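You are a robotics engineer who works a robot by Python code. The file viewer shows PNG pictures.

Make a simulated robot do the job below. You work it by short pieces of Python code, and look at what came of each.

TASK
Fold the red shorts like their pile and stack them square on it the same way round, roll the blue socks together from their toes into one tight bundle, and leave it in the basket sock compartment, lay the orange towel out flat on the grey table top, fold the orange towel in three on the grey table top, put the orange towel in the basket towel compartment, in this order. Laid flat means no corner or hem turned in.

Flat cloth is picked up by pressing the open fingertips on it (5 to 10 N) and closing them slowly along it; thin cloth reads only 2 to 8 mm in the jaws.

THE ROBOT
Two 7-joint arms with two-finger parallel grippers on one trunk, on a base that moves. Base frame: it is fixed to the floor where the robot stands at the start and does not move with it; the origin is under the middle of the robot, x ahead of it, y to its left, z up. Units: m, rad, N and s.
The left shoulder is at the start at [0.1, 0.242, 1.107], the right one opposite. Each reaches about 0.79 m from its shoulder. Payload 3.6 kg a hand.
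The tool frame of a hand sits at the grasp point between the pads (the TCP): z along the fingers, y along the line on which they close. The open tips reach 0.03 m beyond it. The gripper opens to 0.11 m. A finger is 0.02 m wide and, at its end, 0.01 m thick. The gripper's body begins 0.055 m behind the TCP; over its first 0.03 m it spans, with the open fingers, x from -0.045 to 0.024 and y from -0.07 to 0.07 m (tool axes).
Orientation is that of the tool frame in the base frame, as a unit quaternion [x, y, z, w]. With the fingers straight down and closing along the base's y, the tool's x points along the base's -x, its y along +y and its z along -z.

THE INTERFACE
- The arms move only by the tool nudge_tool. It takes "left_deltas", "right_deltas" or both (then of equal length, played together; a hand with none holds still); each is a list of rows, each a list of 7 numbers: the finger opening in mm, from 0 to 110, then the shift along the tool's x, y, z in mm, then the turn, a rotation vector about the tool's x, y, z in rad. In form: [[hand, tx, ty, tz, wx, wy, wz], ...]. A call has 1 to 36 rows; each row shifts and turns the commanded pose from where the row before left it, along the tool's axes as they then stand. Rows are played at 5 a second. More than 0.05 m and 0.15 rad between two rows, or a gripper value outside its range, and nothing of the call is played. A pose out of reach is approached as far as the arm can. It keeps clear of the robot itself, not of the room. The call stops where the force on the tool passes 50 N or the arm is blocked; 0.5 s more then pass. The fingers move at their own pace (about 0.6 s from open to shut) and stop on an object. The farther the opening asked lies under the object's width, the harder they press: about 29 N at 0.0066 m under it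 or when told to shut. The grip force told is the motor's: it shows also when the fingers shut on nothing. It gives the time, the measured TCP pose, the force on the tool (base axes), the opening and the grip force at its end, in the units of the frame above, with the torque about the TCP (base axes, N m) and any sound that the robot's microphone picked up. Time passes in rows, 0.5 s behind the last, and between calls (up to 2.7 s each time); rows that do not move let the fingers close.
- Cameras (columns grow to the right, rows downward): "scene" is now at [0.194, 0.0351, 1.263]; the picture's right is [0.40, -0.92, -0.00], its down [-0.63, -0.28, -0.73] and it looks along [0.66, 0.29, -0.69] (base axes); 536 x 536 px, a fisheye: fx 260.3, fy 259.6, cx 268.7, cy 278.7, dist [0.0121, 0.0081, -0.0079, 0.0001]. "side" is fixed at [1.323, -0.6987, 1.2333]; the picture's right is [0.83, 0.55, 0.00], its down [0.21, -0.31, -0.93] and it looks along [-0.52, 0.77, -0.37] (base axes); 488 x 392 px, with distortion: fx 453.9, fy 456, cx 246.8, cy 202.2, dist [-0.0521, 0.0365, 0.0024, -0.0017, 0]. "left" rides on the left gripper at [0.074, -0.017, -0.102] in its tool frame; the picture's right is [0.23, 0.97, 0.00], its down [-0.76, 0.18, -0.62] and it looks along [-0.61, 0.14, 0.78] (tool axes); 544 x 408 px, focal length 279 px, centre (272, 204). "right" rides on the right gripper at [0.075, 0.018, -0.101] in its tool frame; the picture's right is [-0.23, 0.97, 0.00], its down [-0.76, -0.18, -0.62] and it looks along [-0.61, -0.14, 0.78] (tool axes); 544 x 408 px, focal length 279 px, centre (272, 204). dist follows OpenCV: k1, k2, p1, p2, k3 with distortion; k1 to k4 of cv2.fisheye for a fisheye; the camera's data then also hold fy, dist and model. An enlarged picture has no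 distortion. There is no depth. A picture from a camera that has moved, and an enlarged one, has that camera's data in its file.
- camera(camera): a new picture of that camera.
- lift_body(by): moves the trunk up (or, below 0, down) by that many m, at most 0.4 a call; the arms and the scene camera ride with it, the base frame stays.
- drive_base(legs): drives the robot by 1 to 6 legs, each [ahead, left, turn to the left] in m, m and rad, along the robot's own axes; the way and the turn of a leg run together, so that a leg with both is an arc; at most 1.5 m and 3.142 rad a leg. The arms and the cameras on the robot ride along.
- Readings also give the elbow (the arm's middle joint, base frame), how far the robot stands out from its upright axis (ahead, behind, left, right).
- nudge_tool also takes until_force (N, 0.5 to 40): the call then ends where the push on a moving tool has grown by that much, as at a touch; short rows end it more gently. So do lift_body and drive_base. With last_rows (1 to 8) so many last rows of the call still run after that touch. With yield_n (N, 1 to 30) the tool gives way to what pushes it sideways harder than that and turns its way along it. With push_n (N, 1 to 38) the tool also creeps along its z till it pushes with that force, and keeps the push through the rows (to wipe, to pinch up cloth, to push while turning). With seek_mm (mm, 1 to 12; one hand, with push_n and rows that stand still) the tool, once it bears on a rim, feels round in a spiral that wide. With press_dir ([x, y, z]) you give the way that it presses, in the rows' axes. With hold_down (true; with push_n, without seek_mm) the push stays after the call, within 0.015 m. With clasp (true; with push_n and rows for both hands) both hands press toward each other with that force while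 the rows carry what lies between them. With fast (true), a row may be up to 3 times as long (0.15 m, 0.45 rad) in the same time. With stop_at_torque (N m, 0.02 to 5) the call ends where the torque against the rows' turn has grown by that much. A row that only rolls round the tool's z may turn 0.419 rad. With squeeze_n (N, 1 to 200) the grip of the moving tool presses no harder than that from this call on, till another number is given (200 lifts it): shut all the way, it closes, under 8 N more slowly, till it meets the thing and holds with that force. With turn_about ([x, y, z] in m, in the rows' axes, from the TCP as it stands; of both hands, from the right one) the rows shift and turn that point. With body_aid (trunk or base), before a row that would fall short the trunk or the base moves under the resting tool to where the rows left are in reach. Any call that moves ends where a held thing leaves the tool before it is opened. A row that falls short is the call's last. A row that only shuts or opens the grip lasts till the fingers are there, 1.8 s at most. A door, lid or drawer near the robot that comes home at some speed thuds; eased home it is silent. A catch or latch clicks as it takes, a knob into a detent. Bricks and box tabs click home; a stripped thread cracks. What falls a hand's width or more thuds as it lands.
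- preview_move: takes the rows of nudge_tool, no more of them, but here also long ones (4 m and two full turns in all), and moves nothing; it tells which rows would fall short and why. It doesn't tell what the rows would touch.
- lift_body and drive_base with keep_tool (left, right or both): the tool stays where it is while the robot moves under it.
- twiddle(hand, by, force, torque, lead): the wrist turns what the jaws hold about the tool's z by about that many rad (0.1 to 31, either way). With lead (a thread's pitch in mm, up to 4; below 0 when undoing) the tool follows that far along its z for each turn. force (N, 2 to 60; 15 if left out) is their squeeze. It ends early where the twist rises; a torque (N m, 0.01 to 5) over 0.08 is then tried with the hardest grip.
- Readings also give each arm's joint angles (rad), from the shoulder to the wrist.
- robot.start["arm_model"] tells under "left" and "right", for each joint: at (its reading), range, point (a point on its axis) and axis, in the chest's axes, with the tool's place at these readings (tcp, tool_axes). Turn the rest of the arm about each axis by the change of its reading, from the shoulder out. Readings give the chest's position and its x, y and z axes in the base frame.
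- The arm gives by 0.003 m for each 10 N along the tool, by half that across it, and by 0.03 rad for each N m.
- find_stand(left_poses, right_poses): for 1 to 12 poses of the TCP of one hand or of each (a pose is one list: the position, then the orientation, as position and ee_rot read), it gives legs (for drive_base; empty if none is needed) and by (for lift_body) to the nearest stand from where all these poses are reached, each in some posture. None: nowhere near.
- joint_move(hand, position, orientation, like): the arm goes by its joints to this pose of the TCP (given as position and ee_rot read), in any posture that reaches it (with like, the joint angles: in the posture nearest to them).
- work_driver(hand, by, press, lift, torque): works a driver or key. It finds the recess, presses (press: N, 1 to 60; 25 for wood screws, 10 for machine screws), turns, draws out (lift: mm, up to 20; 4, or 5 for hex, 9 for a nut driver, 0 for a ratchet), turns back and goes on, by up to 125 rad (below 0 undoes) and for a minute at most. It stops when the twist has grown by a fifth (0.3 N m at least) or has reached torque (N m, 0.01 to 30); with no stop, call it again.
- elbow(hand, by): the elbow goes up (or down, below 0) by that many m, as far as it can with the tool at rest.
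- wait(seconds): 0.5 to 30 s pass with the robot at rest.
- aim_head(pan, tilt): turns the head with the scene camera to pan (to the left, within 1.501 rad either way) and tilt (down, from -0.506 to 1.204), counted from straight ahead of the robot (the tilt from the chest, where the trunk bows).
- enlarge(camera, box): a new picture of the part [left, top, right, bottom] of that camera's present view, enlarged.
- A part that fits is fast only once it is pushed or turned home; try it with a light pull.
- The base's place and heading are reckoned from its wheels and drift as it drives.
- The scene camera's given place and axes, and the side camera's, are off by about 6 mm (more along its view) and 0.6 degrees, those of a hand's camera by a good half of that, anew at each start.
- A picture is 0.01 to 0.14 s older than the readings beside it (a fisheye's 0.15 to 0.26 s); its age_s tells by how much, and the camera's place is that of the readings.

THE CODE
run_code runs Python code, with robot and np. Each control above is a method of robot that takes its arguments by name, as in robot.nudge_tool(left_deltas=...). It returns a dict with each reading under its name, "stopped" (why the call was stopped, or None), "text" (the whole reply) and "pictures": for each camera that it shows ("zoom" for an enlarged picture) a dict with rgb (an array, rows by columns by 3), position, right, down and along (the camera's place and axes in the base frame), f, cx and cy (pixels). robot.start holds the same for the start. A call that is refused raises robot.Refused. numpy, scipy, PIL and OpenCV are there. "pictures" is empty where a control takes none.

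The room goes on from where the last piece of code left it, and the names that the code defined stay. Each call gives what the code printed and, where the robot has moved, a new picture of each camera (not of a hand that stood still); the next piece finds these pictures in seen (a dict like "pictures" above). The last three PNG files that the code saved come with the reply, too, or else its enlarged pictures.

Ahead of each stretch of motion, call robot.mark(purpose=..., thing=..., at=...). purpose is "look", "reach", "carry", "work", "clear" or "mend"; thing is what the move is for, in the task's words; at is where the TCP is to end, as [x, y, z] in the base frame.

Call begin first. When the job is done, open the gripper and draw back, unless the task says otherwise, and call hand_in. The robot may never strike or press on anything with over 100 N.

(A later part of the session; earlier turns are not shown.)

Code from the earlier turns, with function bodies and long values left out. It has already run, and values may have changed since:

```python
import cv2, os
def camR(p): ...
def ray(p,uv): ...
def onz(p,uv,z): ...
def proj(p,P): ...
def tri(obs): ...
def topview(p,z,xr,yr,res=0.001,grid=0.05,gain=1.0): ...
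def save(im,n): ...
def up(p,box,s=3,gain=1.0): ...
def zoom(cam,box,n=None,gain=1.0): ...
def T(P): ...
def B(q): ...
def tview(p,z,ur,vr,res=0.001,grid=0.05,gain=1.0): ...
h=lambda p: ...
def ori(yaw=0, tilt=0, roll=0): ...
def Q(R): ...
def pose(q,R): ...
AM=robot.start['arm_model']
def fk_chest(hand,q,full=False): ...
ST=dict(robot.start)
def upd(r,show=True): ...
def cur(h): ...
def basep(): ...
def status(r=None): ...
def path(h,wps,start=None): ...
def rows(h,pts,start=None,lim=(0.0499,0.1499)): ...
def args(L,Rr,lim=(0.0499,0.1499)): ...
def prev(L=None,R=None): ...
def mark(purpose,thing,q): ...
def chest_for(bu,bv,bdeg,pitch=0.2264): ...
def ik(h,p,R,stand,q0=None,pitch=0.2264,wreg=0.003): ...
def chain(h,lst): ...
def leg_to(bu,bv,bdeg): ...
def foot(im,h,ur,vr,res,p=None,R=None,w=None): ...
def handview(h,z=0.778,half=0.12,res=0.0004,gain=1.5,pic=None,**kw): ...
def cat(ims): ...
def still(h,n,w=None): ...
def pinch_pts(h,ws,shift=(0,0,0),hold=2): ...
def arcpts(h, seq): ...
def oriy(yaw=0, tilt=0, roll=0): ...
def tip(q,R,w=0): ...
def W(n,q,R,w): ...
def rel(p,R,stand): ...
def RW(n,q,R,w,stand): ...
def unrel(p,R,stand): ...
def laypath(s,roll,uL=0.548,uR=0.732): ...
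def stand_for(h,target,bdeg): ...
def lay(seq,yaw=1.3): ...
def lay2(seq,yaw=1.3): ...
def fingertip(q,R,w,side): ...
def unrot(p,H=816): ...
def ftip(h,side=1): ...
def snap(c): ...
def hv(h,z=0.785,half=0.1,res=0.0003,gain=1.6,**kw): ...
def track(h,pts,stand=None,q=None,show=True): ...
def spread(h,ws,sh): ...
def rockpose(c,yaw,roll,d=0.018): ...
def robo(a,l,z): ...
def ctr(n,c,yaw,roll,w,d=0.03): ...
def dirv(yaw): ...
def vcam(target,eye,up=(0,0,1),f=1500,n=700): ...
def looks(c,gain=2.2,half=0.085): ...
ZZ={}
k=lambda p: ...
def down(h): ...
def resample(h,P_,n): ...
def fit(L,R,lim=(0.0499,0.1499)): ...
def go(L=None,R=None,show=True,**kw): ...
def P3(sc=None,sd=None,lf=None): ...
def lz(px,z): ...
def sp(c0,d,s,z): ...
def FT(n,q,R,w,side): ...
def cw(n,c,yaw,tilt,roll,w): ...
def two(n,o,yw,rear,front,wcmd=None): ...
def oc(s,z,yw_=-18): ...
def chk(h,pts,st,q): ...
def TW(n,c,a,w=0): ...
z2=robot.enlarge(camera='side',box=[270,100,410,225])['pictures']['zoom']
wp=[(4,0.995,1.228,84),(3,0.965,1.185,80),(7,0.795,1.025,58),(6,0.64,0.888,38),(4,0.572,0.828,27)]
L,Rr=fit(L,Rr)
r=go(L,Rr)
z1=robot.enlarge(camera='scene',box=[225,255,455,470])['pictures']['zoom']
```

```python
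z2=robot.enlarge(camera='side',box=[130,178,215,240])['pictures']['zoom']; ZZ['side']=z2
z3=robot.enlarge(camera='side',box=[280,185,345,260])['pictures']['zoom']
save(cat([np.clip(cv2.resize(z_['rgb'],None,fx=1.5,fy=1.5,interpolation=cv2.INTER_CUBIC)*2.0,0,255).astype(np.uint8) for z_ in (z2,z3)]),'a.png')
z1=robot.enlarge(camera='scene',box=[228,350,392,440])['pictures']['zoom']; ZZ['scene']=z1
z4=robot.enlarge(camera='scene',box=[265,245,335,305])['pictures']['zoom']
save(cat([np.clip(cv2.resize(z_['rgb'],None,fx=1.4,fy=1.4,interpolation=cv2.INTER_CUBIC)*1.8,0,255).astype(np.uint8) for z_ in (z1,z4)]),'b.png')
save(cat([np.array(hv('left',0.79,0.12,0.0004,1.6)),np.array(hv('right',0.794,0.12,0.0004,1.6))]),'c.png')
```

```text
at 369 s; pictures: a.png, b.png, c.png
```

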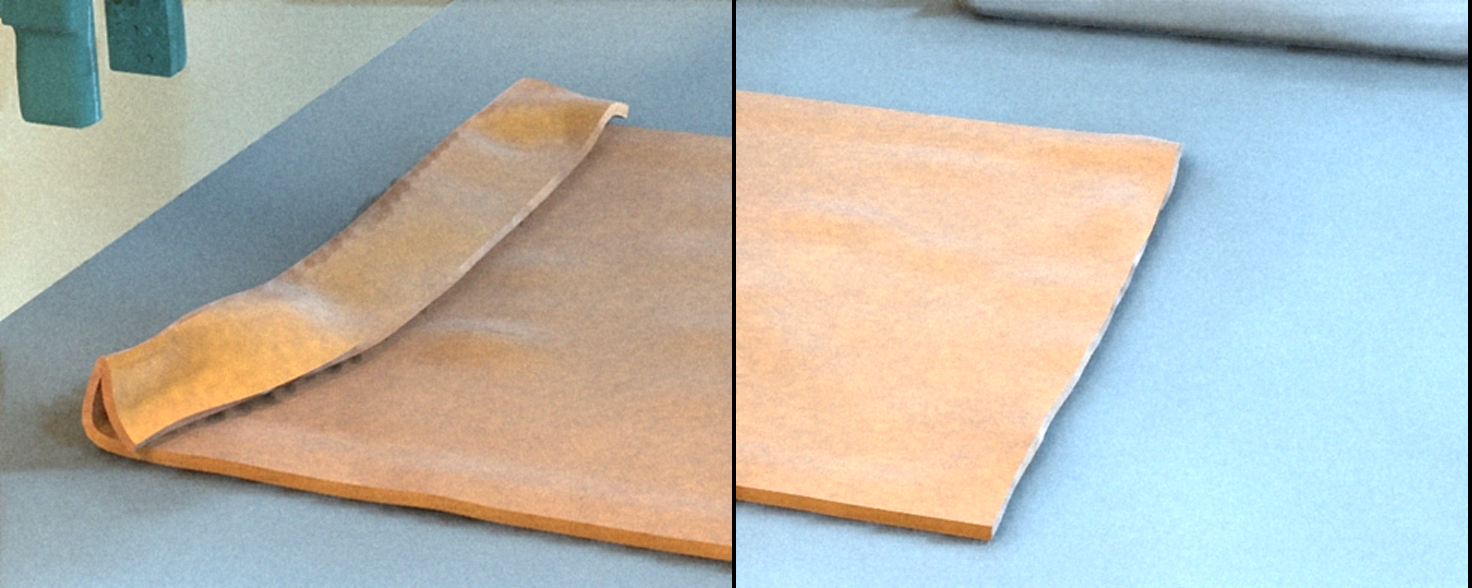

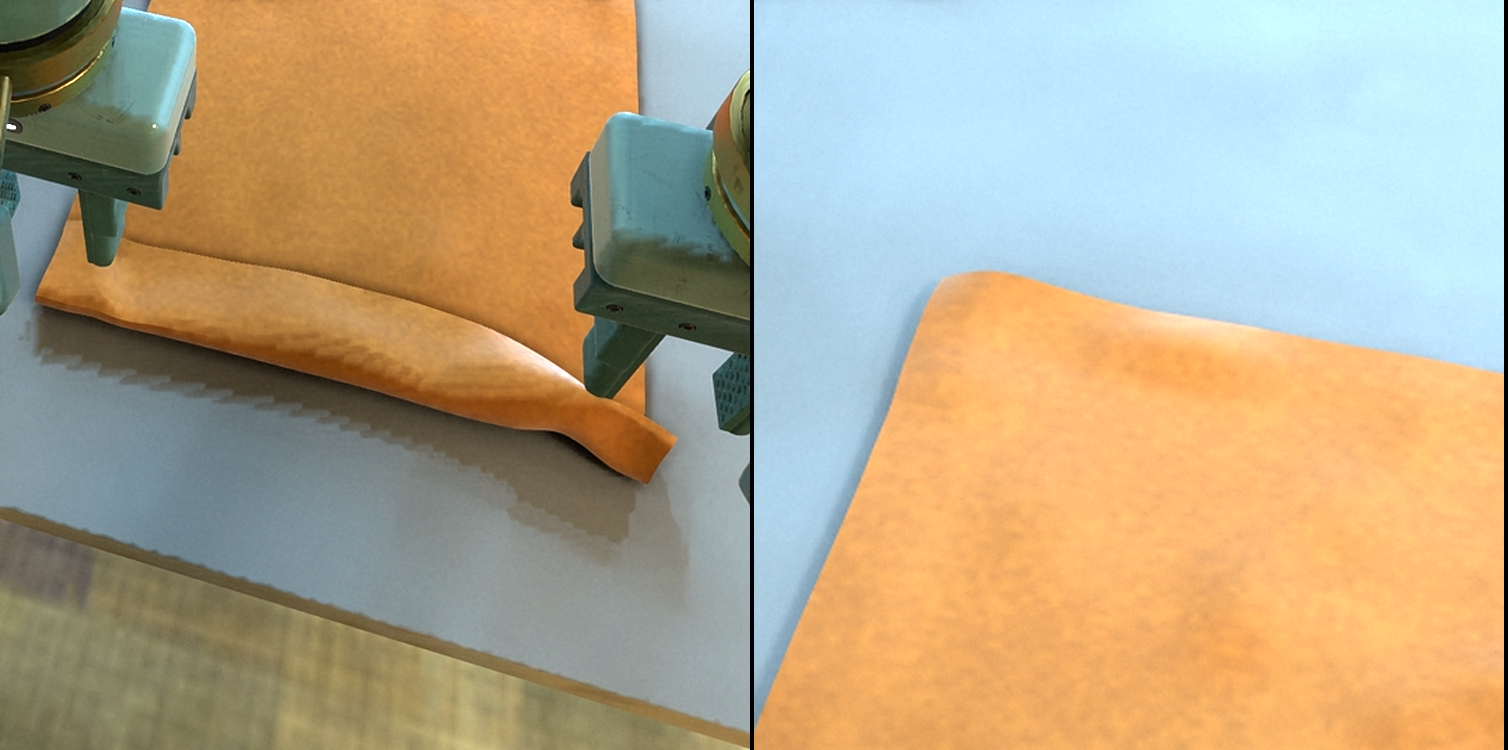

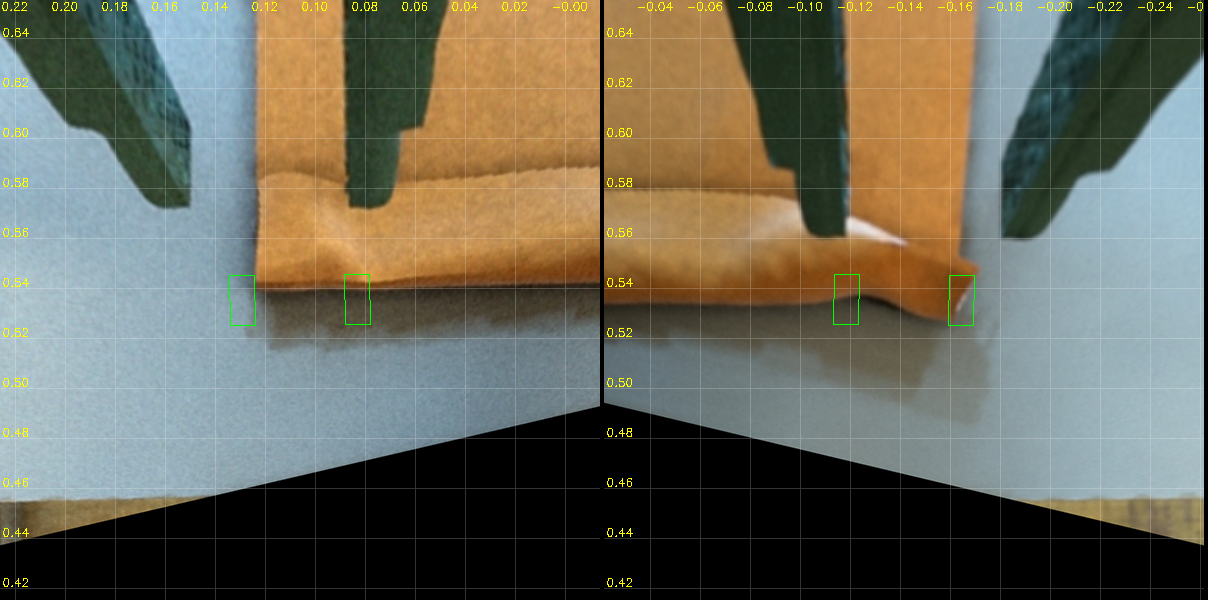

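```python
Rc=oriy(0,-22,0)
L=path('left',[W(5,(0.606,0.071,0.83),oriy(0,-14,0),64),W(3,(0.612,0.071,0.7855),Rc,64),W(10,(0.488,0.073,0.7858),Rc,64),W(3,(0.478,0.080,0.83),oriy(0,-10,0),50)])
Rr=path('right',[W(5,(0.602,-0.113,0.834),oriy(0,-14,0),64),W(3,(0.608,-0.113,0.7895),Rc,64),W(10,(0.484,-0.115,0.7898),Rc,64),W(3,(0.474,-0.122,0.834),oriy(0,-10,0),50)])
mark('mend','orange towel',L[-4][0])
L,Rr=fit(L,Rr); prev(L,Rr); r=go(L,Rr); print(r['stopped'])
z1=robot.enlarge(camera='scene',box=[215,255,455,480])['pictures']['zoom']; ZZ['scene']=z1
save(tview(z1,0.78,(0.43,1.03),(-0.25,0.22),0.0007,0.05,1.6),'a.png')
zoom('side',[100,140,340,290],'b.png',1.8)
save(cat([np.array(hv('left',0.783,0.12,0.0004,1.6)),np.array(hv('right',0.787,0.12,0.0004,1.6))]),'c.png')
```

```text
PREVIEW: every row is in reach
  > left joints allow a turn about the tool's z of: [5.934, -0.698]
  > right joints allow a turn about the tool's z of: [5.411, -1.222]
left p [0.4834 0.081  0.8603] z [-0.17  0.   -0.98] y [0. 1. 0.] w 0.0504 gf 0.0 F [0.1 0.1 0. ] q [ 1.31  0.54 -1.33  2.31  2.25 -2.27  2.53] elb [0.52 0.36 0.98]
right p [ 0.4792 -0.1221  0.8645] z [-0.17  0.01 -0.98] y [0.01 1.   0.  ] w 0.0499 gf 0.0 F [-0.4 -0.3  0.4] q [ 1.9   0.56 -1.91  2.36 -1.97  1.5  -1.81] elb [ 0.55 -0.4   1.13]
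t 374.1 base [ 0.1646 -0.0169  0.4172] chest [ 0.2489 -0.018   1.1137]
None
at 374 s; pictures: scene, right, left, side, a.png, b.png, c.png
```

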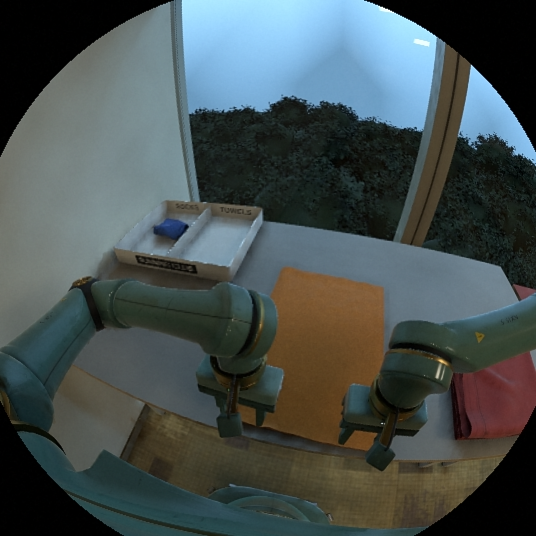

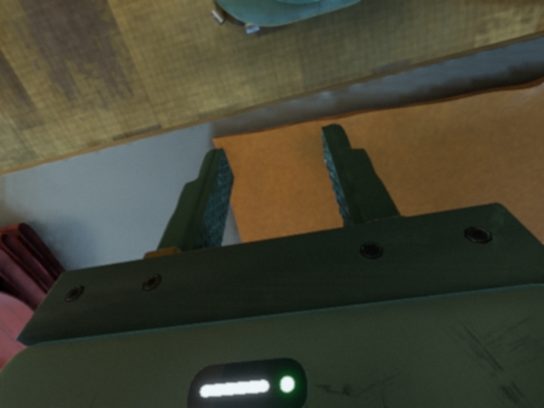

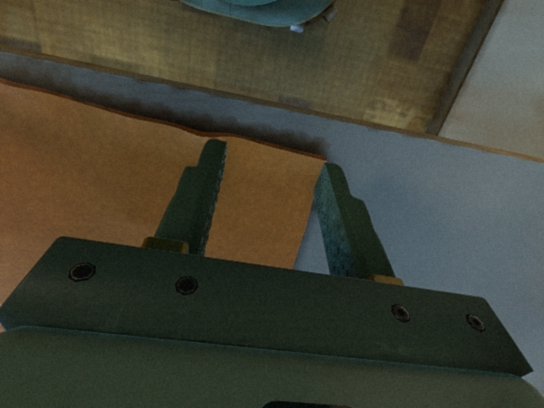

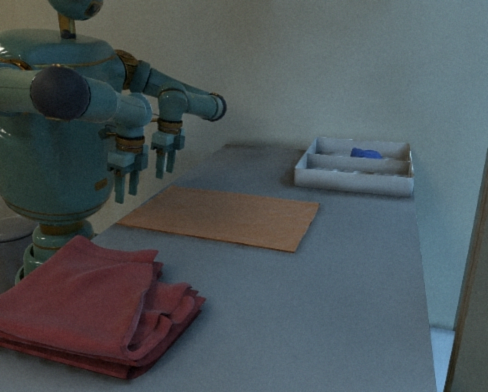

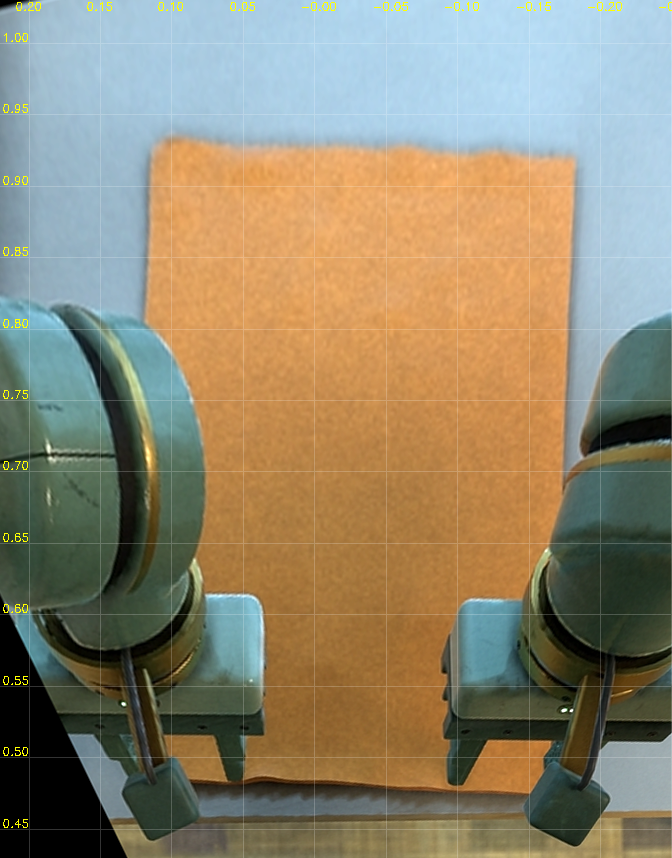

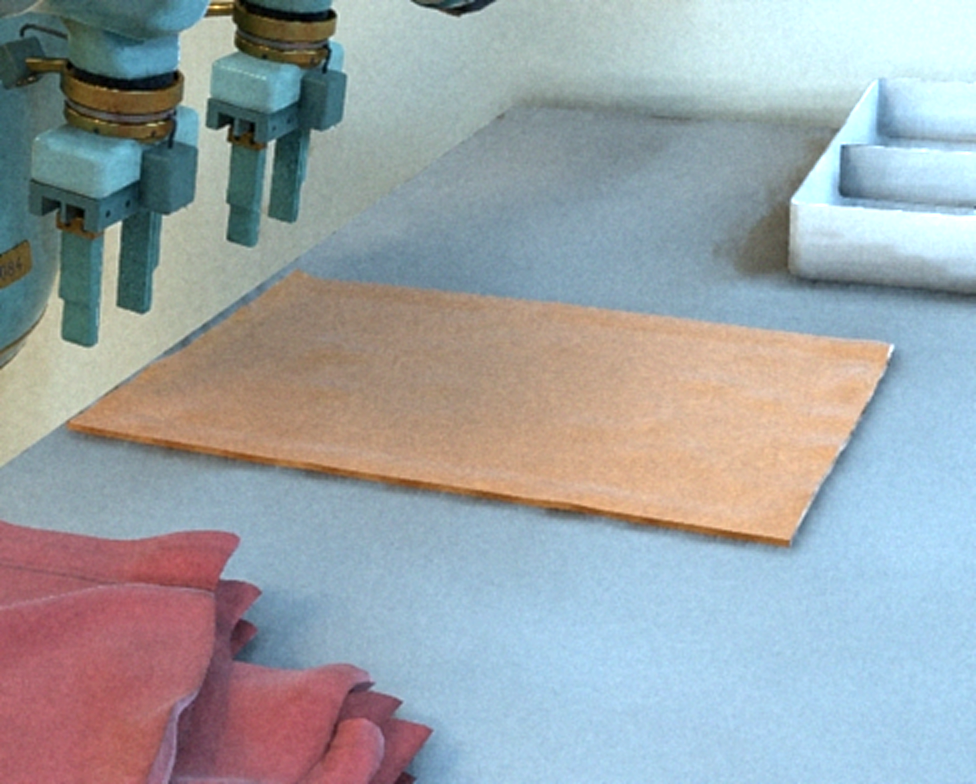

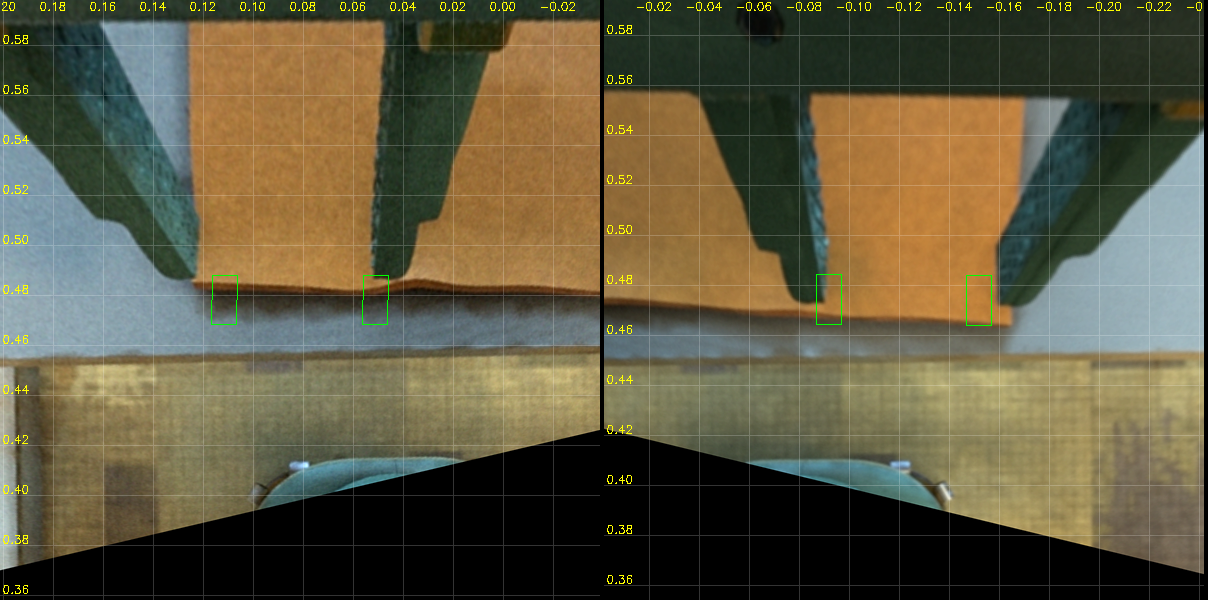

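```python
status()
z=zoom('scene',[215,255,455,480],'z.png',1.6)
save(tview(z,0.78,(0.43,1.03),(-0.25,0.22),0.0007,0.05,1.6),'t.png')
s=snap('scene'); save(s['rgb'],'s.png')
```

```text
left p [0.4834 0.081  0.8603] z [-0.17  0.   -0.98] y [0. 1. 0.] w 0.0504 gf 0.0 F [0.1 0.1 0. ] q [ 1.31  0.54 -1.33  2.31  2.25 -2.27  2.53] elb [0.52 0.36 0.98]
right p [ 0.4792 -0.1221  0.8645] z [-0.17  0.01 -0.98] y [0.01 1.   0.  ] w 0.0499 gf 0.0 F [-0.4 -0.3  0.4] q [ 1.9   0.56 -1.91  2.36 -1.97  1.5  -1.81] elb [ 0.55 -0.4   1.13]
t 374.1 base [ 0.1646 -0.0169  0.4172] chest [ 0.2489 -0.018   1.1137]
at 374 s; pictures: z.png, t.png, s.png
```

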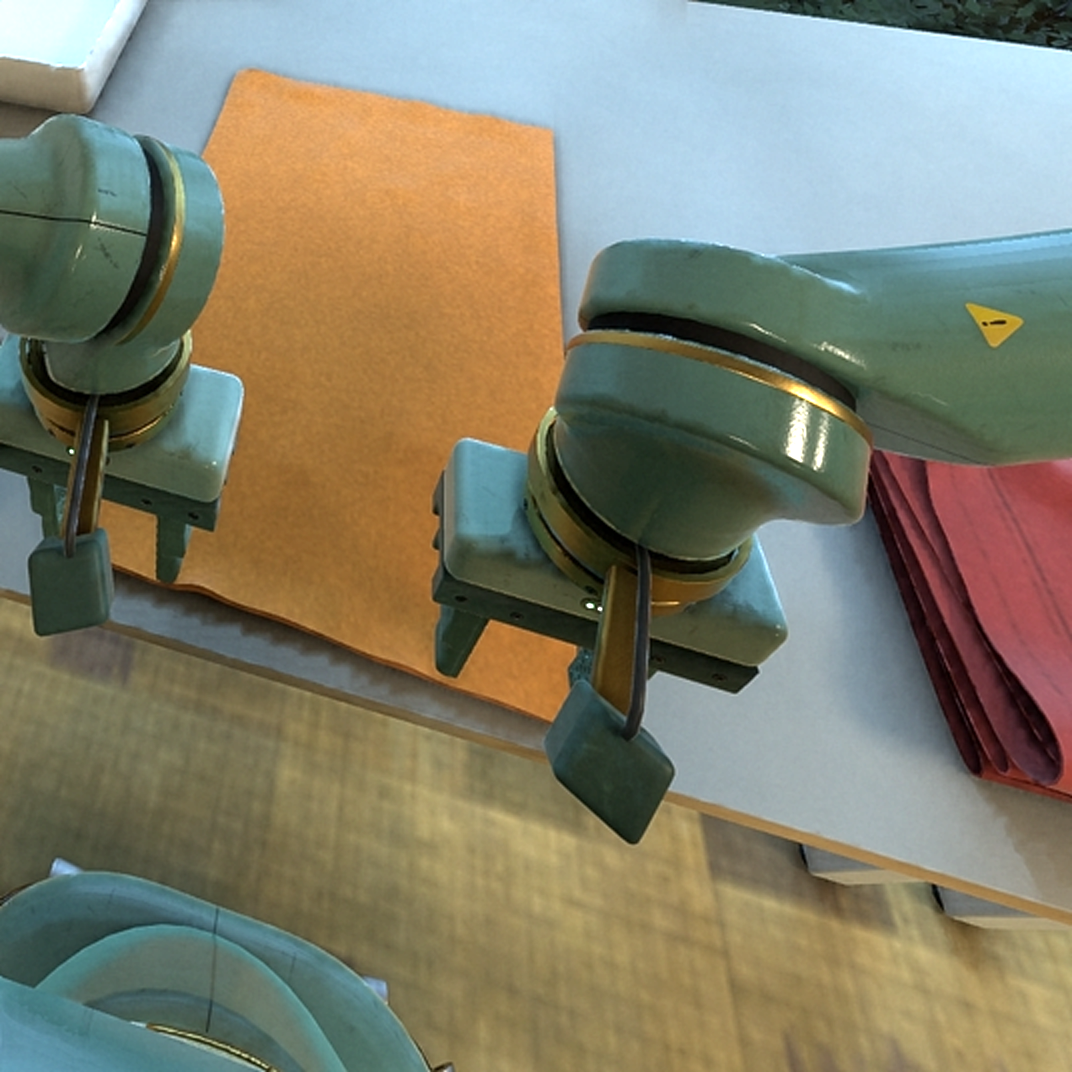

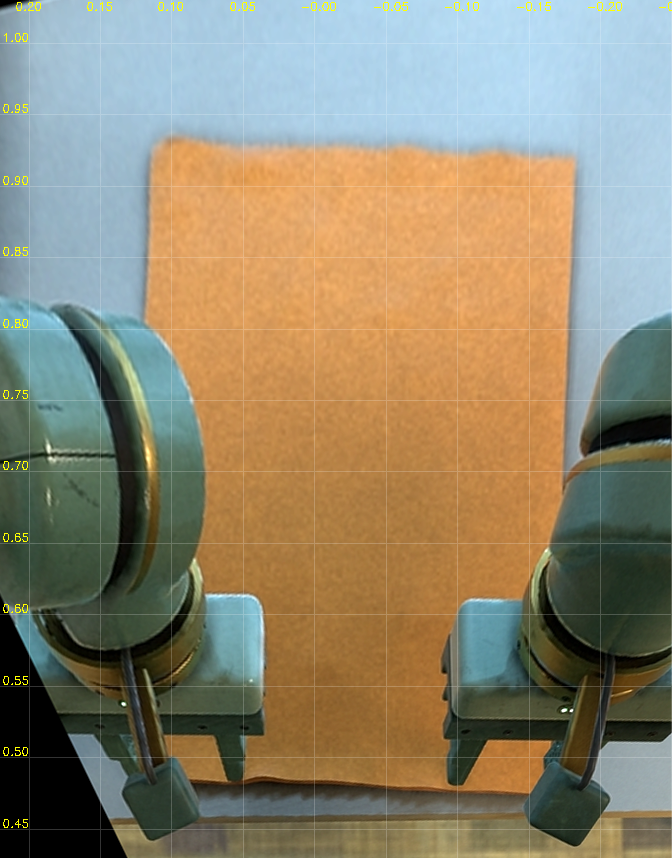

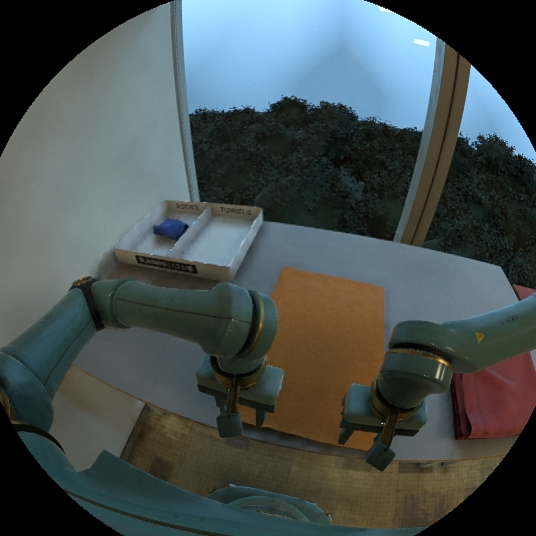

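```python
qL=np.array(ST['left_joint angles']); qR=np.array(ST['right_joint angles'])
for h in('left','right'):
    print(h,[np.round(j['range'],2).tolist() for j in robot.start['arm_model'][h]['joints']] if 'joints' in robot.start['arm_model'][h] else robot.start['arm_model'][h].keys())
st=tuple(basep())
q1=chk('left',[((0.49,0.09,0.83),(-30,0,0)),((0.495,0.10,0.82),(-60,8,0)),((0.497,0.105,0.781),(-92,15,0)),((0.56,0.103,0.84),(-92,15,0)),((0.63,0.10,0.86),(-92,15,0)),((0.74,0.10,0.795),(-92,15,0)),((0.80,0.10,0.795),(-92,15,0))],st,qL)
q2=chk('right',[((0.48,-0.13,0.83),(30,0,0)),((0.485,-0.14,0.82),(60,8,0)),((0.487,-0.148,0.785),(88,15,0)),((0.55,-0.15,0.84),(88,15,0)),((0.62,-0.152,0.86),(88,15,0)),((0.73,-0.156,0.795),(88,15,0)),((0.79,-0.158,0.795),(88,15,0))],st,qR)
st2=(0.25,-0.03,-2)
chk('left',[((0.88,0.096,0.83),(-92,15,0)),((0.912,0.095,0.781),(-92,15,0)),((0.912,0.095,0.781),(-92,25,0)),((0.78,0.1,0.86),(-92,15,0)),((0.66,0.1,0.80),(-92,15,0)),((0.60,0.1,0.80),(-92,15,0))],st2,q1)
chk('right',[((0.87,-0.16,0.83),(88,15,0)),((0.902,-0.163,0.785),(88,15,0)),((0.902,-0.163,0.785),(88,25,0)),((0.77,-0.158,0.86),(88,15,0)),((0.65,-0.155,0.80),(88,15,0)),((0.59,-0.153,0.80),(88,15,0))],st2,q2)
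```

```text
left dict_keys(['at', 'range', 'point', 'axis', 'slides', 'tcp', 'tool_axes'])
right dict_keys(['at', 'range', 'point', 'axis', 'slides', 'tcp', 'tool_axes'])
l (0.49, 0.09, 0.83) (-30, 0, 0) [ 1.24  0.55 -1.28  2.42  2.18 -2.45  2.16] 0.0 0.0 [0.51 0.37 0.97]
l (0.495, 0.1, 0.82) (-60, 8, 0) [ 1.05  0.65 -1.13  2.48  1.97 -2.37  1.42] 0.003 0.013 [0.47 0.39 0.94]
l (0.497, 0.105, 0.781) (-92, 15, 0) [ 0.68  0.69 -0.84  2.43  1.79 -2.22  0.46] 0.0 0.0 [0.39 0.41 0.89]
l (0.56, 0.103, 0.84) (-92, 15, 0) [ 0.99  0.66 -0.85  2.27  2.06 -2.26  0.51] 0.0 0.0 [0.46 0.4  0.93]
l (0.63, 0.1, 0.86) (-92, 15, 0) [ 1.12  0.57 -0.83  2.    2.12 -2.31  0.39] 0.0 0.0 [0.49 0.38 0.95]
l (0.74, 0.1, 0.795) (-92, 15, 0) [ 1.11  0.35 -0.76  1.43  1.79 -2.17 -0.12] 0.0 0.0 [0.51 0.31 0.93]
l (0.8, 0.1, 0.795) (-92, 15, 0) [ 1.25  0.21 -0.74  1.05  1.68 -2.07 -0.37] 0.0 0.0 [0.54 0.27 0.97]
r (0.48, -0.13, 0.83) (30, 0, 0) [ 2.02  0.53 -2.03  2.47 -2.14  1.43 -2.14] 0.0 0.0 [ 0.55 -0.39  1.16]
r (0.485, -0.14, 0.82) (60, 8, 0) [ 2.44  0.27 -2.54  2.48 -2.01  0.65 -2.28] 0.011 0.05 [ 0.53 -0.32  1.27]
r (0.487, -0.148, 0.785) (88, 15, 0) [ 2.22  0.58 -2.54  2.48 -2.27  0.72 -2.89] 0.002 0.01 [ 0.53 -0.41  1.19]
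r (0.55, -0.15, 0.84) (88, 15, 0) [ 2.44  0.53 -2.54  2.42 -2.    0.64 -2.97] 0.013 0.101 [ 0.51 -0.4   1.25]
r (0.62, -0.152, 0.86) (88, 15, 0) [ 2.47  0.5  -2.54  2.28 -1.97  0.6  -2.97] 0.025 0.226 [ 0.51 -0.39  1.26]
r (0.73, -0.156, 0.795) (88, 15, 0) [ 2.19  0.44 -2.54  1.9  -2.08  0.47 -2.97] 0.029 0.342 [ 0.55 -0.37  1.2 ]
r (0.79, -0.158, 0.795) (88, 15, 0) [ 2.14  0.4  -2.54  1.73 -2.07  0.4  -2.97] 0.035 0.433 [ 0.55 -0.36  1.18]
l (0.88, 0.096, 0.83) (-92, 15, 0) [ 1.27  0.34 -0.75  1.21  1.84 -2.18 -0.22] 0.0 0.0 [0.63 0.28 0.97]
l (0.912, 0.095, 0.781) (-92, 15, 0) [ 1.29  0.24 -0.76  0.89  1.65 -1.97 -0.52] 0.0 0.0 [0.64 0.25 0.98]
l (0.912, 0.095, 0.781) (-92, 25, 0) [ 1.25  0.27 -0.67  0.88  1.73 -1.91 -0.63] 0.0 0.0 [0.64 0.26 0.97]
l (0.78, 0.1, 0.86) (-92, 15, 0) [ 1.29  0.66 -0.98  1.77  2.07 -2.06  0.1 ] 0.0 0.0 [0.6  0.37 0.99]
l (0.66, 0.1, 0.8) (-92, 15, 0) [ 1.02  0.83 -1.01  2.23  1.84 -1.91  0.25] 0.0 0.0 [0.54 0.41 0.96]
l (0.6, 0.1, 0.8) (-92, 15, 0) [ 0.96  0.89 -1.05  2.44  1.78 -1.9   0.4 ] 0.0 0.0 [0.52 0.43 0.96]
r (0.87, -0.16, 0.83) (88, 15, 0) [ 2.23  0.32 -2.54  1.75 -1.98  0.38 -2.97] 0.037 0.449 [ 0.62 -0.37  1.21]
r (0.902, -0.163, 0.785) (88, 15, 0) [ 2.09  0.29 -2.54  1.59 -2.03  0.33 -2.97] 0.038 0.473 [ 0.64 -0.36  1.17]
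r (0.902, -0.163, 0.785) (88, 25, 0) [ 2.07  0.36 -2.54  1.57 -1.99  0.15 -2.97] 0.036 0.452 [ 0.63 -0.38  1.16]
r (0.77, -0.158, 0.86) (88, 15, 0) [ 2.41  0.37 -2.54  2.07 -1.92  0.48 -2.97] 0.03 0.32 [ 0.6  -0.38  1.26]
r (0.65, -0.155, 0.8) (88, 15, 0) [ 2.31  0.42 -2.54  2.28 -2.01  0.55 -2.97] 0.009 0.085 [ 0.61 -0.4   1.23]
r (0.59, -0.153, 0.8) (88, 15, 0) [ 2.31  0.45 -2.54  2.42 -2.07  0.59 -2.93] 0.0 0.0 [ 0.6  -0.4   1.23]
at 374 s; pictures: none, as the robot has not moved
```

```python
print(np.round(AM['left']['range'],2).tolist()); print(np.round(AM['right']['range'],2).tolist())
for tl in (-15,0):
    q2=chk('right',[((0.48,-0.13,0.83),(-30,0,0)),((0.485,-0.14,0.82),(-60,tl/2,0)),((0.487,-0.148,0.785),(-92,tl,0)),((0.55,-0.15,0.84),(-92,tl,0)),((0.62,-0.152,0.86),(-92,tl,0)),((0.73,-0.156,0.795),(-92,tl,0)),((0.79,-0.158,0.795),(-92,tl,0))],st,qR)
    chk('right',[((0.87,-0.16,0.83),(-92,tl,0)),((0.902,-0.163,0.785),(-92,tl,0)),((0.77,-0.158,0.86),(-92,tl,0)),((0.65,-0.155,0.80),(-92,tl,0)),((0.59,-0.153,0.80),(-92,tl,0))],st2,q2)
save(cat([hv('left',0.785,0.09,0.0003),hv('right',0.789,0.09,0.0003)]),'h.png')
```

```text
[[-1.15, 2.97], [-0.4, 2.57], [-2.57, 2.57], [0.03, 2.51], [-2.86, 2.86], [-2.86, 2.86], [-3.0, 3.0]]
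[[-1.15, 2.97], [-0.4, 2.57], [-2.57, 2.57], [0.03, 2.51], [-2.86, 2.86], [-2.86, 2.86], [-3.0, 3.0]]
r (0.48, -0.13, 0.83) (-30, 0, 0) [ 1.86  0.58 -1.88  2.47 -2.24  1.63 -1.19] 0.0 0.0 [ 0.55 -0.4   1.12]
r (0.485, -0.14, 0.82) (-60, -7.5, 0) [ 1.73  0.76 -1.79  2.46 -2.23  1.57 -0.84] 0.0 0.0 [ 0.52 -0.45  1.08]
r (0.487, -0.148, 0.785) (-92, -15, 0) [ 1.64  0.91 -1.89  2.48 -2.38  1.32 -0.27] 0.002 0.01 [ 0.48 -0.49  1.06]
r (0.55, -0.15, 0.84) (-92, -15, 0) [ 1.78  0.91 -1.76  2.34 -2.09  1.39 -0.49] 0.0 0.0 [ 0.48 -0.49  1.1 ]
r (0.62, -0.152, 0.86) (-92, -15, 0) [ 1.83  0.85 -1.72  2.09 -1.94  1.43 -0.72] 0.0 0.0 [ 0.5  -0.47  1.11]
r (0.73, -0.156, 0.795) (-92, -15, 0) [ 1.7   0.64 -1.73  1.54 -1.86  1.35 -1.04] 0.0 0.0 [ 0.54 -0.42  1.08]
r (0.79, -0.158, 0.795) (-92, -15, 0) [ 1.69  0.49 -1.71  1.19 -1.78  1.4  -1.28] 0.0 0.0 [ 0.56 -0.38  1.07]
r (0.87, -0.16, 0.83) (-92, -15, 0) [ 1.75  0.42 -1.71  1.19 -1.78  1.47 -1.27] 0.0 0.0 [ 0.64 -0.39  1.09]
r (0.902, -0.163, 0.785) (-92, -15, 0) [ 1.66  0.28 -1.7   0.88 -1.75  1.44 -1.45] 0.0 0.0 [ 0.65 -0.35  1.06]
r (0.77, -0.158, 0.86) (-92, -15, 0) [ 1.79  0.66 -1.66  1.75 -1.9   1.48 -0.93] 0.0 0.0 [ 0.6  -0.45  1.1 ]
r (0.65, -0.155, 0.8) (-92, -15, 0) [ 1.63  0.8  -1.71  2.21 -2.18  1.39 -0.54] 0.0 0.0 [ 0.57 -0.49  1.06]
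r (0.59, -0.153, 0.8) (-92, -15, 0) [ 1.59  0.84 -1.74  2.42 -2.32  1.42 -0.37] 0.0 0.0 [ 0.56 -0.5   1.06]
r (0.48, -0.13, 0.83) (-30, 0, 0) [ 1.86  0.58 -1.88  2.47 -2.24  1.63 -1.19] 0.0 0.0 [ 0.55 -0.4   1.12]
r (0.485, -0.14, 0.82) (-60, 0.0, 0) [ 1.76  0.64 -1.83  2.47 -2.33  1.7  -0.76] 0.0 0.0 [ 0.54 -0.42  1.09]
r (0.487, -0.148, 0.785) (-92, 0, 0) [ 1.59  0.69 -1.81  2.43 -2.49  1.76 -0.29] 0.0 0.0 [ 0.52 -0.43  1.05]
r (0.55, -0.15, 0.84) (-92, 0, 0) [ 1.73  0.71 -1.68  2.28 -2.27  1.8  -0.51] 0.0 0.0 [ 0.53 -0.44  1.09]
r (0.62, -0.152, 0.86) (-92, 0, 0) [ 1.79  0.67 -1.66  2.03 -2.18  1.8  -0.73] 0.0 0.0 [ 0.53 -0.43  1.1 ]
r (0.73, -0.156, 0.795) (-92, 0, 0) [ 1.68  0.5  -1.7   1.49 -2.16  1.66 -1.02] 0.0 0.0 [ 0.56 -0.38  1.07]
r (0.79, -0.158, 0.795) (-92, 0, 0) [ 1.69  0.36 -1.69  1.13 -2.1   1.66 -1.25] 0.0 0.0 [ 0.57 -0.34  1.07]
r (0.87, -0.16, 0.83) (-92, 0, 0) [ 1.75  0.28 -1.69  1.11 -2.08  1.72 -1.27] 0.0 0.0 [ 0.65 -0.34  1.09]
r (0.902, -0.163, 0.785) (-92, 0, 0) [ 1.66  0.14 -1.69  0.78 -2.06  1.65 -1.42] 0.0 0.0 [ 0.65 -0.3   1.06]
r (0.77, -0.158, 0.86) (-92, 0, 0) [ 1.79  0.5  -1.64  1.69 -2.16  1.81 -0.95] 0.0 0.0 [ 0.63 -0.41  1.1 ]
r (0.65, -0.155, 0.8) (-92, 0, 0) [ 1.62  0.61 -1.68  2.14 -2.36  1.77 -0.57] 0.0 0.0 [ 0.61 -0.44  1.06]
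r (0.59, -0.153, 0.8) (-92, 0, 0) [ 1.59  0.62 -1.71  2.34 -2.45  1.83 -0.4 ] 0.0 0.0 [ 0.6  -0.44  1.05]
at 374 s; pictures: h.png
```

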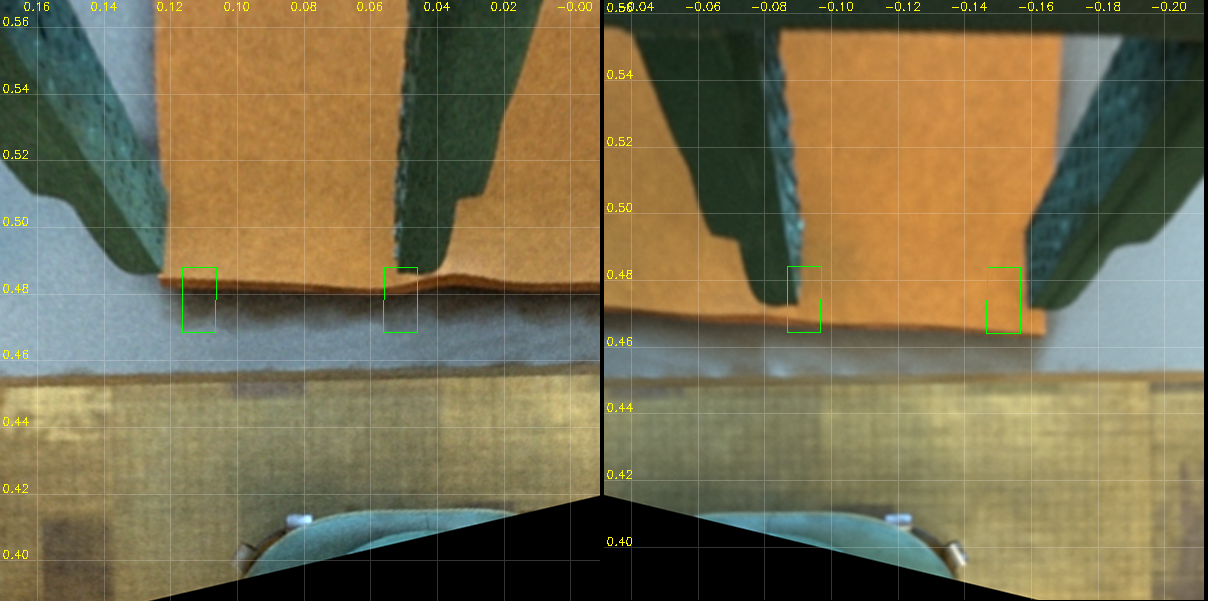

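```python
r=robot.wait(seconds=1.5); upd(r,False)
RL=oriy(-93,4,0); RR=oriy(-93,-2,0)
aL=np.array([0.505,0.104,0.800]); aR=np.array([0.488,-0.146,0.804])
mark('reach','orange towel near corners',tip(aL,RL,32))
L=path('left',[W(12,aL,RL,32)]); R=path('right',[W(12,aR,RR,32)])
prev(L,R)
go(L,R)
save(cat([hv('left',0.7833,0.06,0.0002),hv('right',0.7874,0.06,0.0002)]),'h.png')
```

```text
PREVIEW: every row is in reach
  > left joints allow a turn about the tool's z of: [4.014, -2.269]
  > right joints allow a turn about the tool's z of: [3.665, -3.316]
left p [0.5055 0.1063 0.8303] z [ 0.   -0.06 -1.  ] y [ 1.   -0.05  0.  ] w 0.0324 gf 0.0 F [-0.2 -0.   0.1] q [ 1.    0.62 -1.12  2.38  2.   -2.43  0.8 ] elb [0.46 0.39 0.93]
right p [ 0.4875 -0.1472  0.835 ] z [ 0.    0.03 -1.  ] y [ 1.   -0.05 -0.  ] w 0.0310 gf 0.0 F [-0.4 -0.4  0.3] q [ 1.66  0.7  -1.81  2.47 -2.42  1.7  -0.23] elb [ 0.53 -0.44  1.07]
t 378.7 base [ 0.1646 -0.0169  0.4172] chest [ 0.2488 -0.018   1.1132]
at 379 s; pictures: scene, right, left, side, h.png
```

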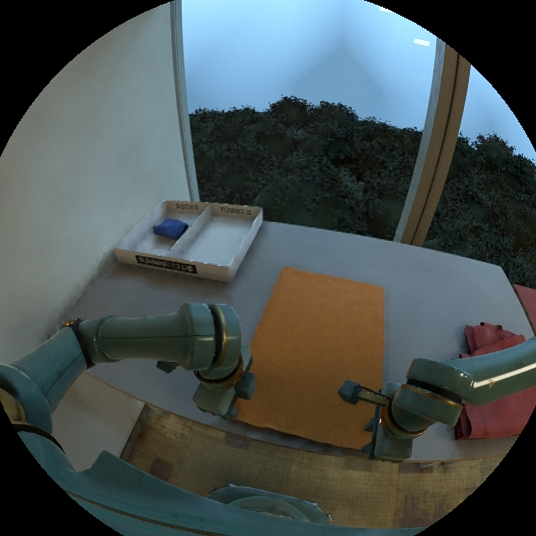

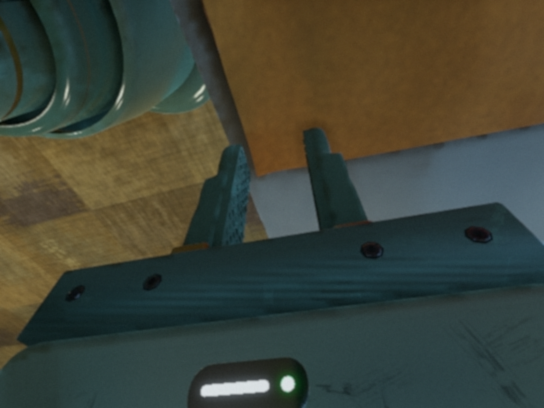

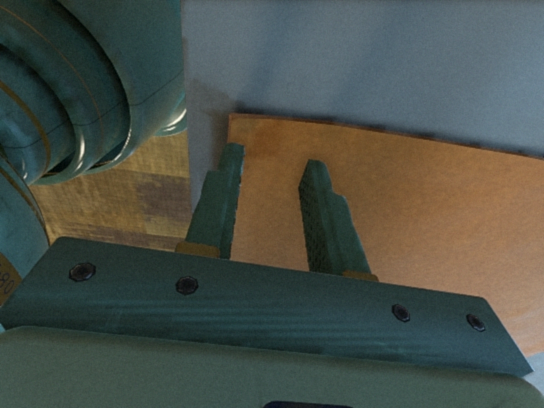

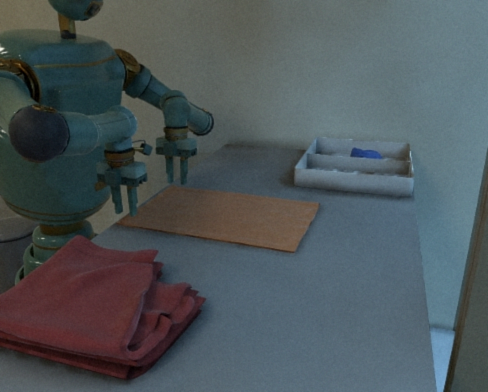

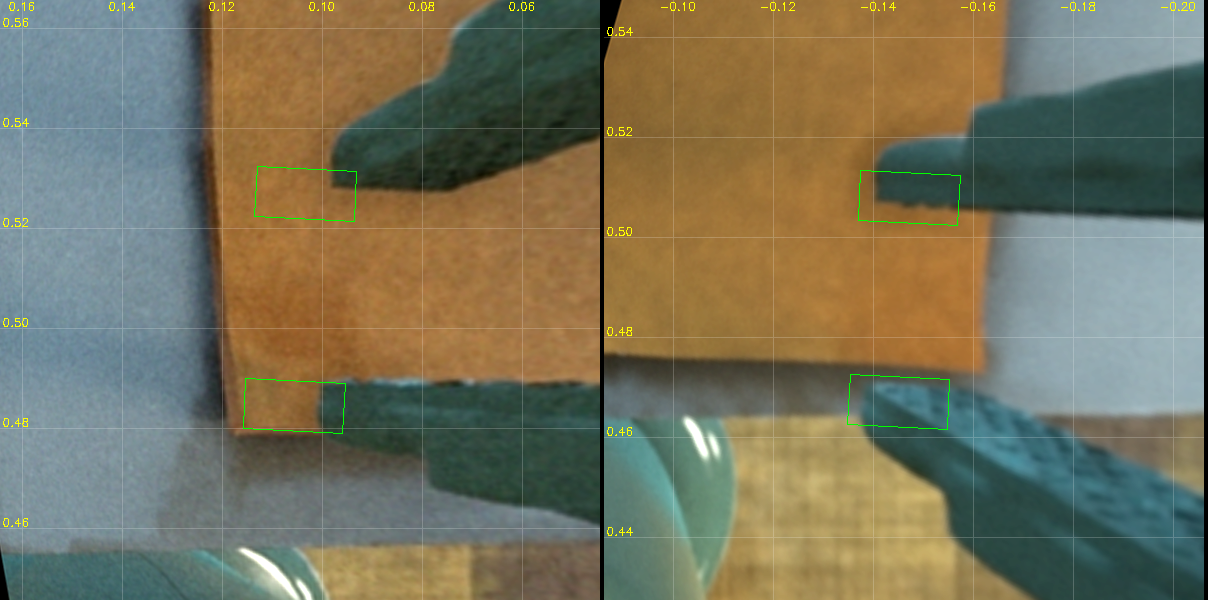

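```python
bL=np.array([0.5005,0.101,0.7795]); bR=np.array([0.4940,-0.145,0.7835])
mark('reach','orange towel near corners',tip(bL,RL,32))
L=path('left',[W(2,bL+[0,0,0.008],RL,32),W(3,bL,RL,32)]); R=path('right',[W(2,bR+[0,0,0.008],RR,32),W(3,bR,RR,32)])
go(L,R,until_force=2.5)
mark('work','pinch orange towel near corners',tip(bL+[0.014,0,0],RL,0))
ws=(27,22,17,12,6,0)
L=still('left',4)+pinch_pts('left',ws,shift=(0.014,-0.0007,0)); R=still('right',4)+pinch_pts('right',ws,shift=(0.014,-0.0007,0))
go(L,R,push_n=7,press_dir=[0,0,1],squeeze_n=20)
save(cat([np.clip(snap('left')['rgb']*1.6,0,255).astype(np.uint8),np.clip(snap('right')['rgb']*1.6,0,255).astype(np.uint8)]),'h.png')
```

```text
STOPPED: stopped in row 5 (right hand): the force on the tool changed by as much as was asked; the commanded pose now lies on the row's line, as far along as the tool got
  > left joints allow a turn about the tool's z of: [4.014, -2.269]
  > right joints allow a turn about the tool's z of: [3.665, -3.316]
  > stopped in row 5 (right hand): the force on the tool changed by as much as was asked; the commanded pose now lies on the row's line, as far along as the tool got
left p [0.501  0.1027 0.8139] z [-0.01 -0.07 -1.  ] y [ 1.   -0.05 -0.  ] w 0.0324 gf 0.1 F [-0.1  0.2  0.2] q [ 0.92  0.61 -1.11  2.37  1.92 -2.41  0.76] elb [0.45 0.38 0.91]
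right p [ 0.4948 -0.1461  0.8176] z [ 0.    0.03 -1.  ] y [ 1.   -0.05 -0.  ] w 0.0310 gf 0.1 F [-0.  -0.1  1. ] q [ 1.63  0.7  -1.84  2.42 -2.45  1.67 -0.25] elb [ 0.53 -0.43  1.06]
t 380.4 base [ 0.1646 -0.0169  0.4172] chest [ 0.2487 -0.0179  1.1132]
  > left joints allow a turn about the tool's z of: [3.84, -2.443]
  > right joints allow a turn about the tool's z of: [3.665, -3.316]
left p [0.5133 0.1021 0.8114] z [-0.01 -0.07 -1.  ] y [ 1.   -0.06 -0.  ] w 0.0026 gf 17.1 F [-2.3 -1.   7.3] q [ 0.92  0.6  -1.09  2.32  1.91 -2.4   0.7 ] elb [0.45 0.38 0.91]
right p [ 0.5073 -0.146   0.817 ] z [ 0.    0.04 -1.  ] y [ 1.   -0.04 -0.  ] w 0.0046 gf 18.8 F [-2.   1.3  5.8] q [ 1.64  0.7  -1.83  2.38 -2.42  1.65 -0.3 ] elb [ 0.52 -0.44  1.06]
t 383.2 base [ 0.1646 -0.0169  0.4172] chest [ 0.2476 -0.018   1.1131]
at 383 s; pictures: scene, right, left, side, h.png
```

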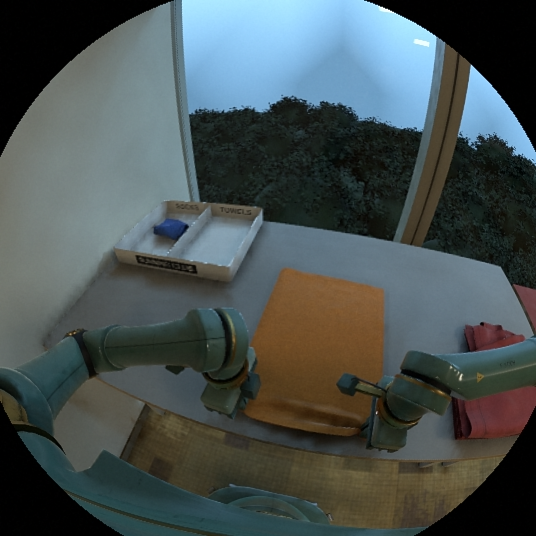

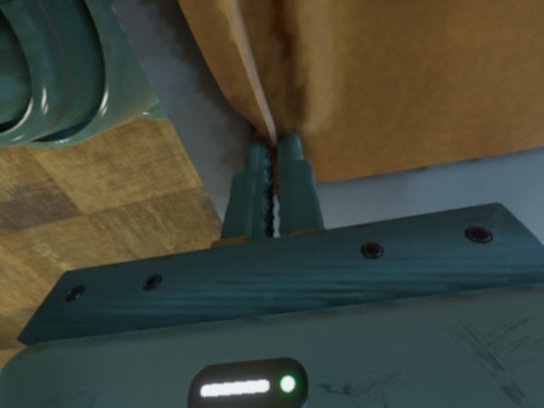

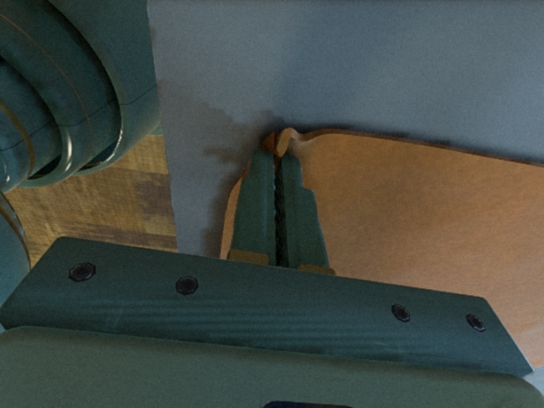

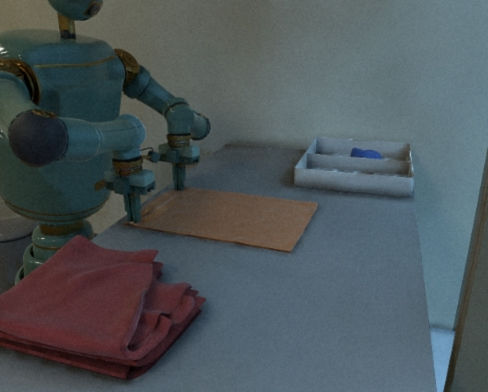

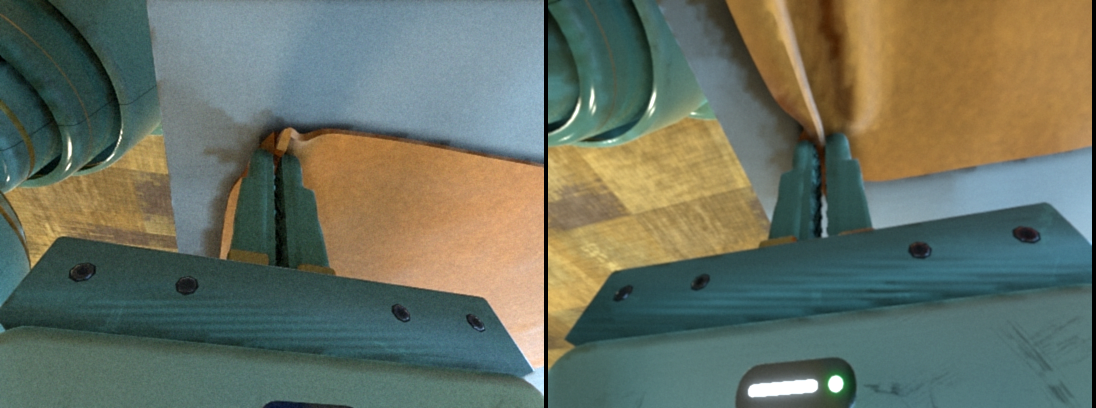

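```python
zl=zoom('left',[215,100,345,200]); zr=zoom('right',[205,80,345,200])
save(cat([np.clip(zl['rgb']*1.7,0,255).astype(np.uint8),np.clip(zr['rgb']*1.9,0,255).astype(np.uint8)]),'h.png')
z=zoom('scene',[215,255,455,480])
save(tview(z,0.782,(0.43,1.03),(-0.25,0.22),0.0007,0.05,1.6),'t.png')
zoom('side',[100,140,240,250],'s.png',2.2);
```

```text
at 384 s; pictures: h.png, t.png, s.png
```

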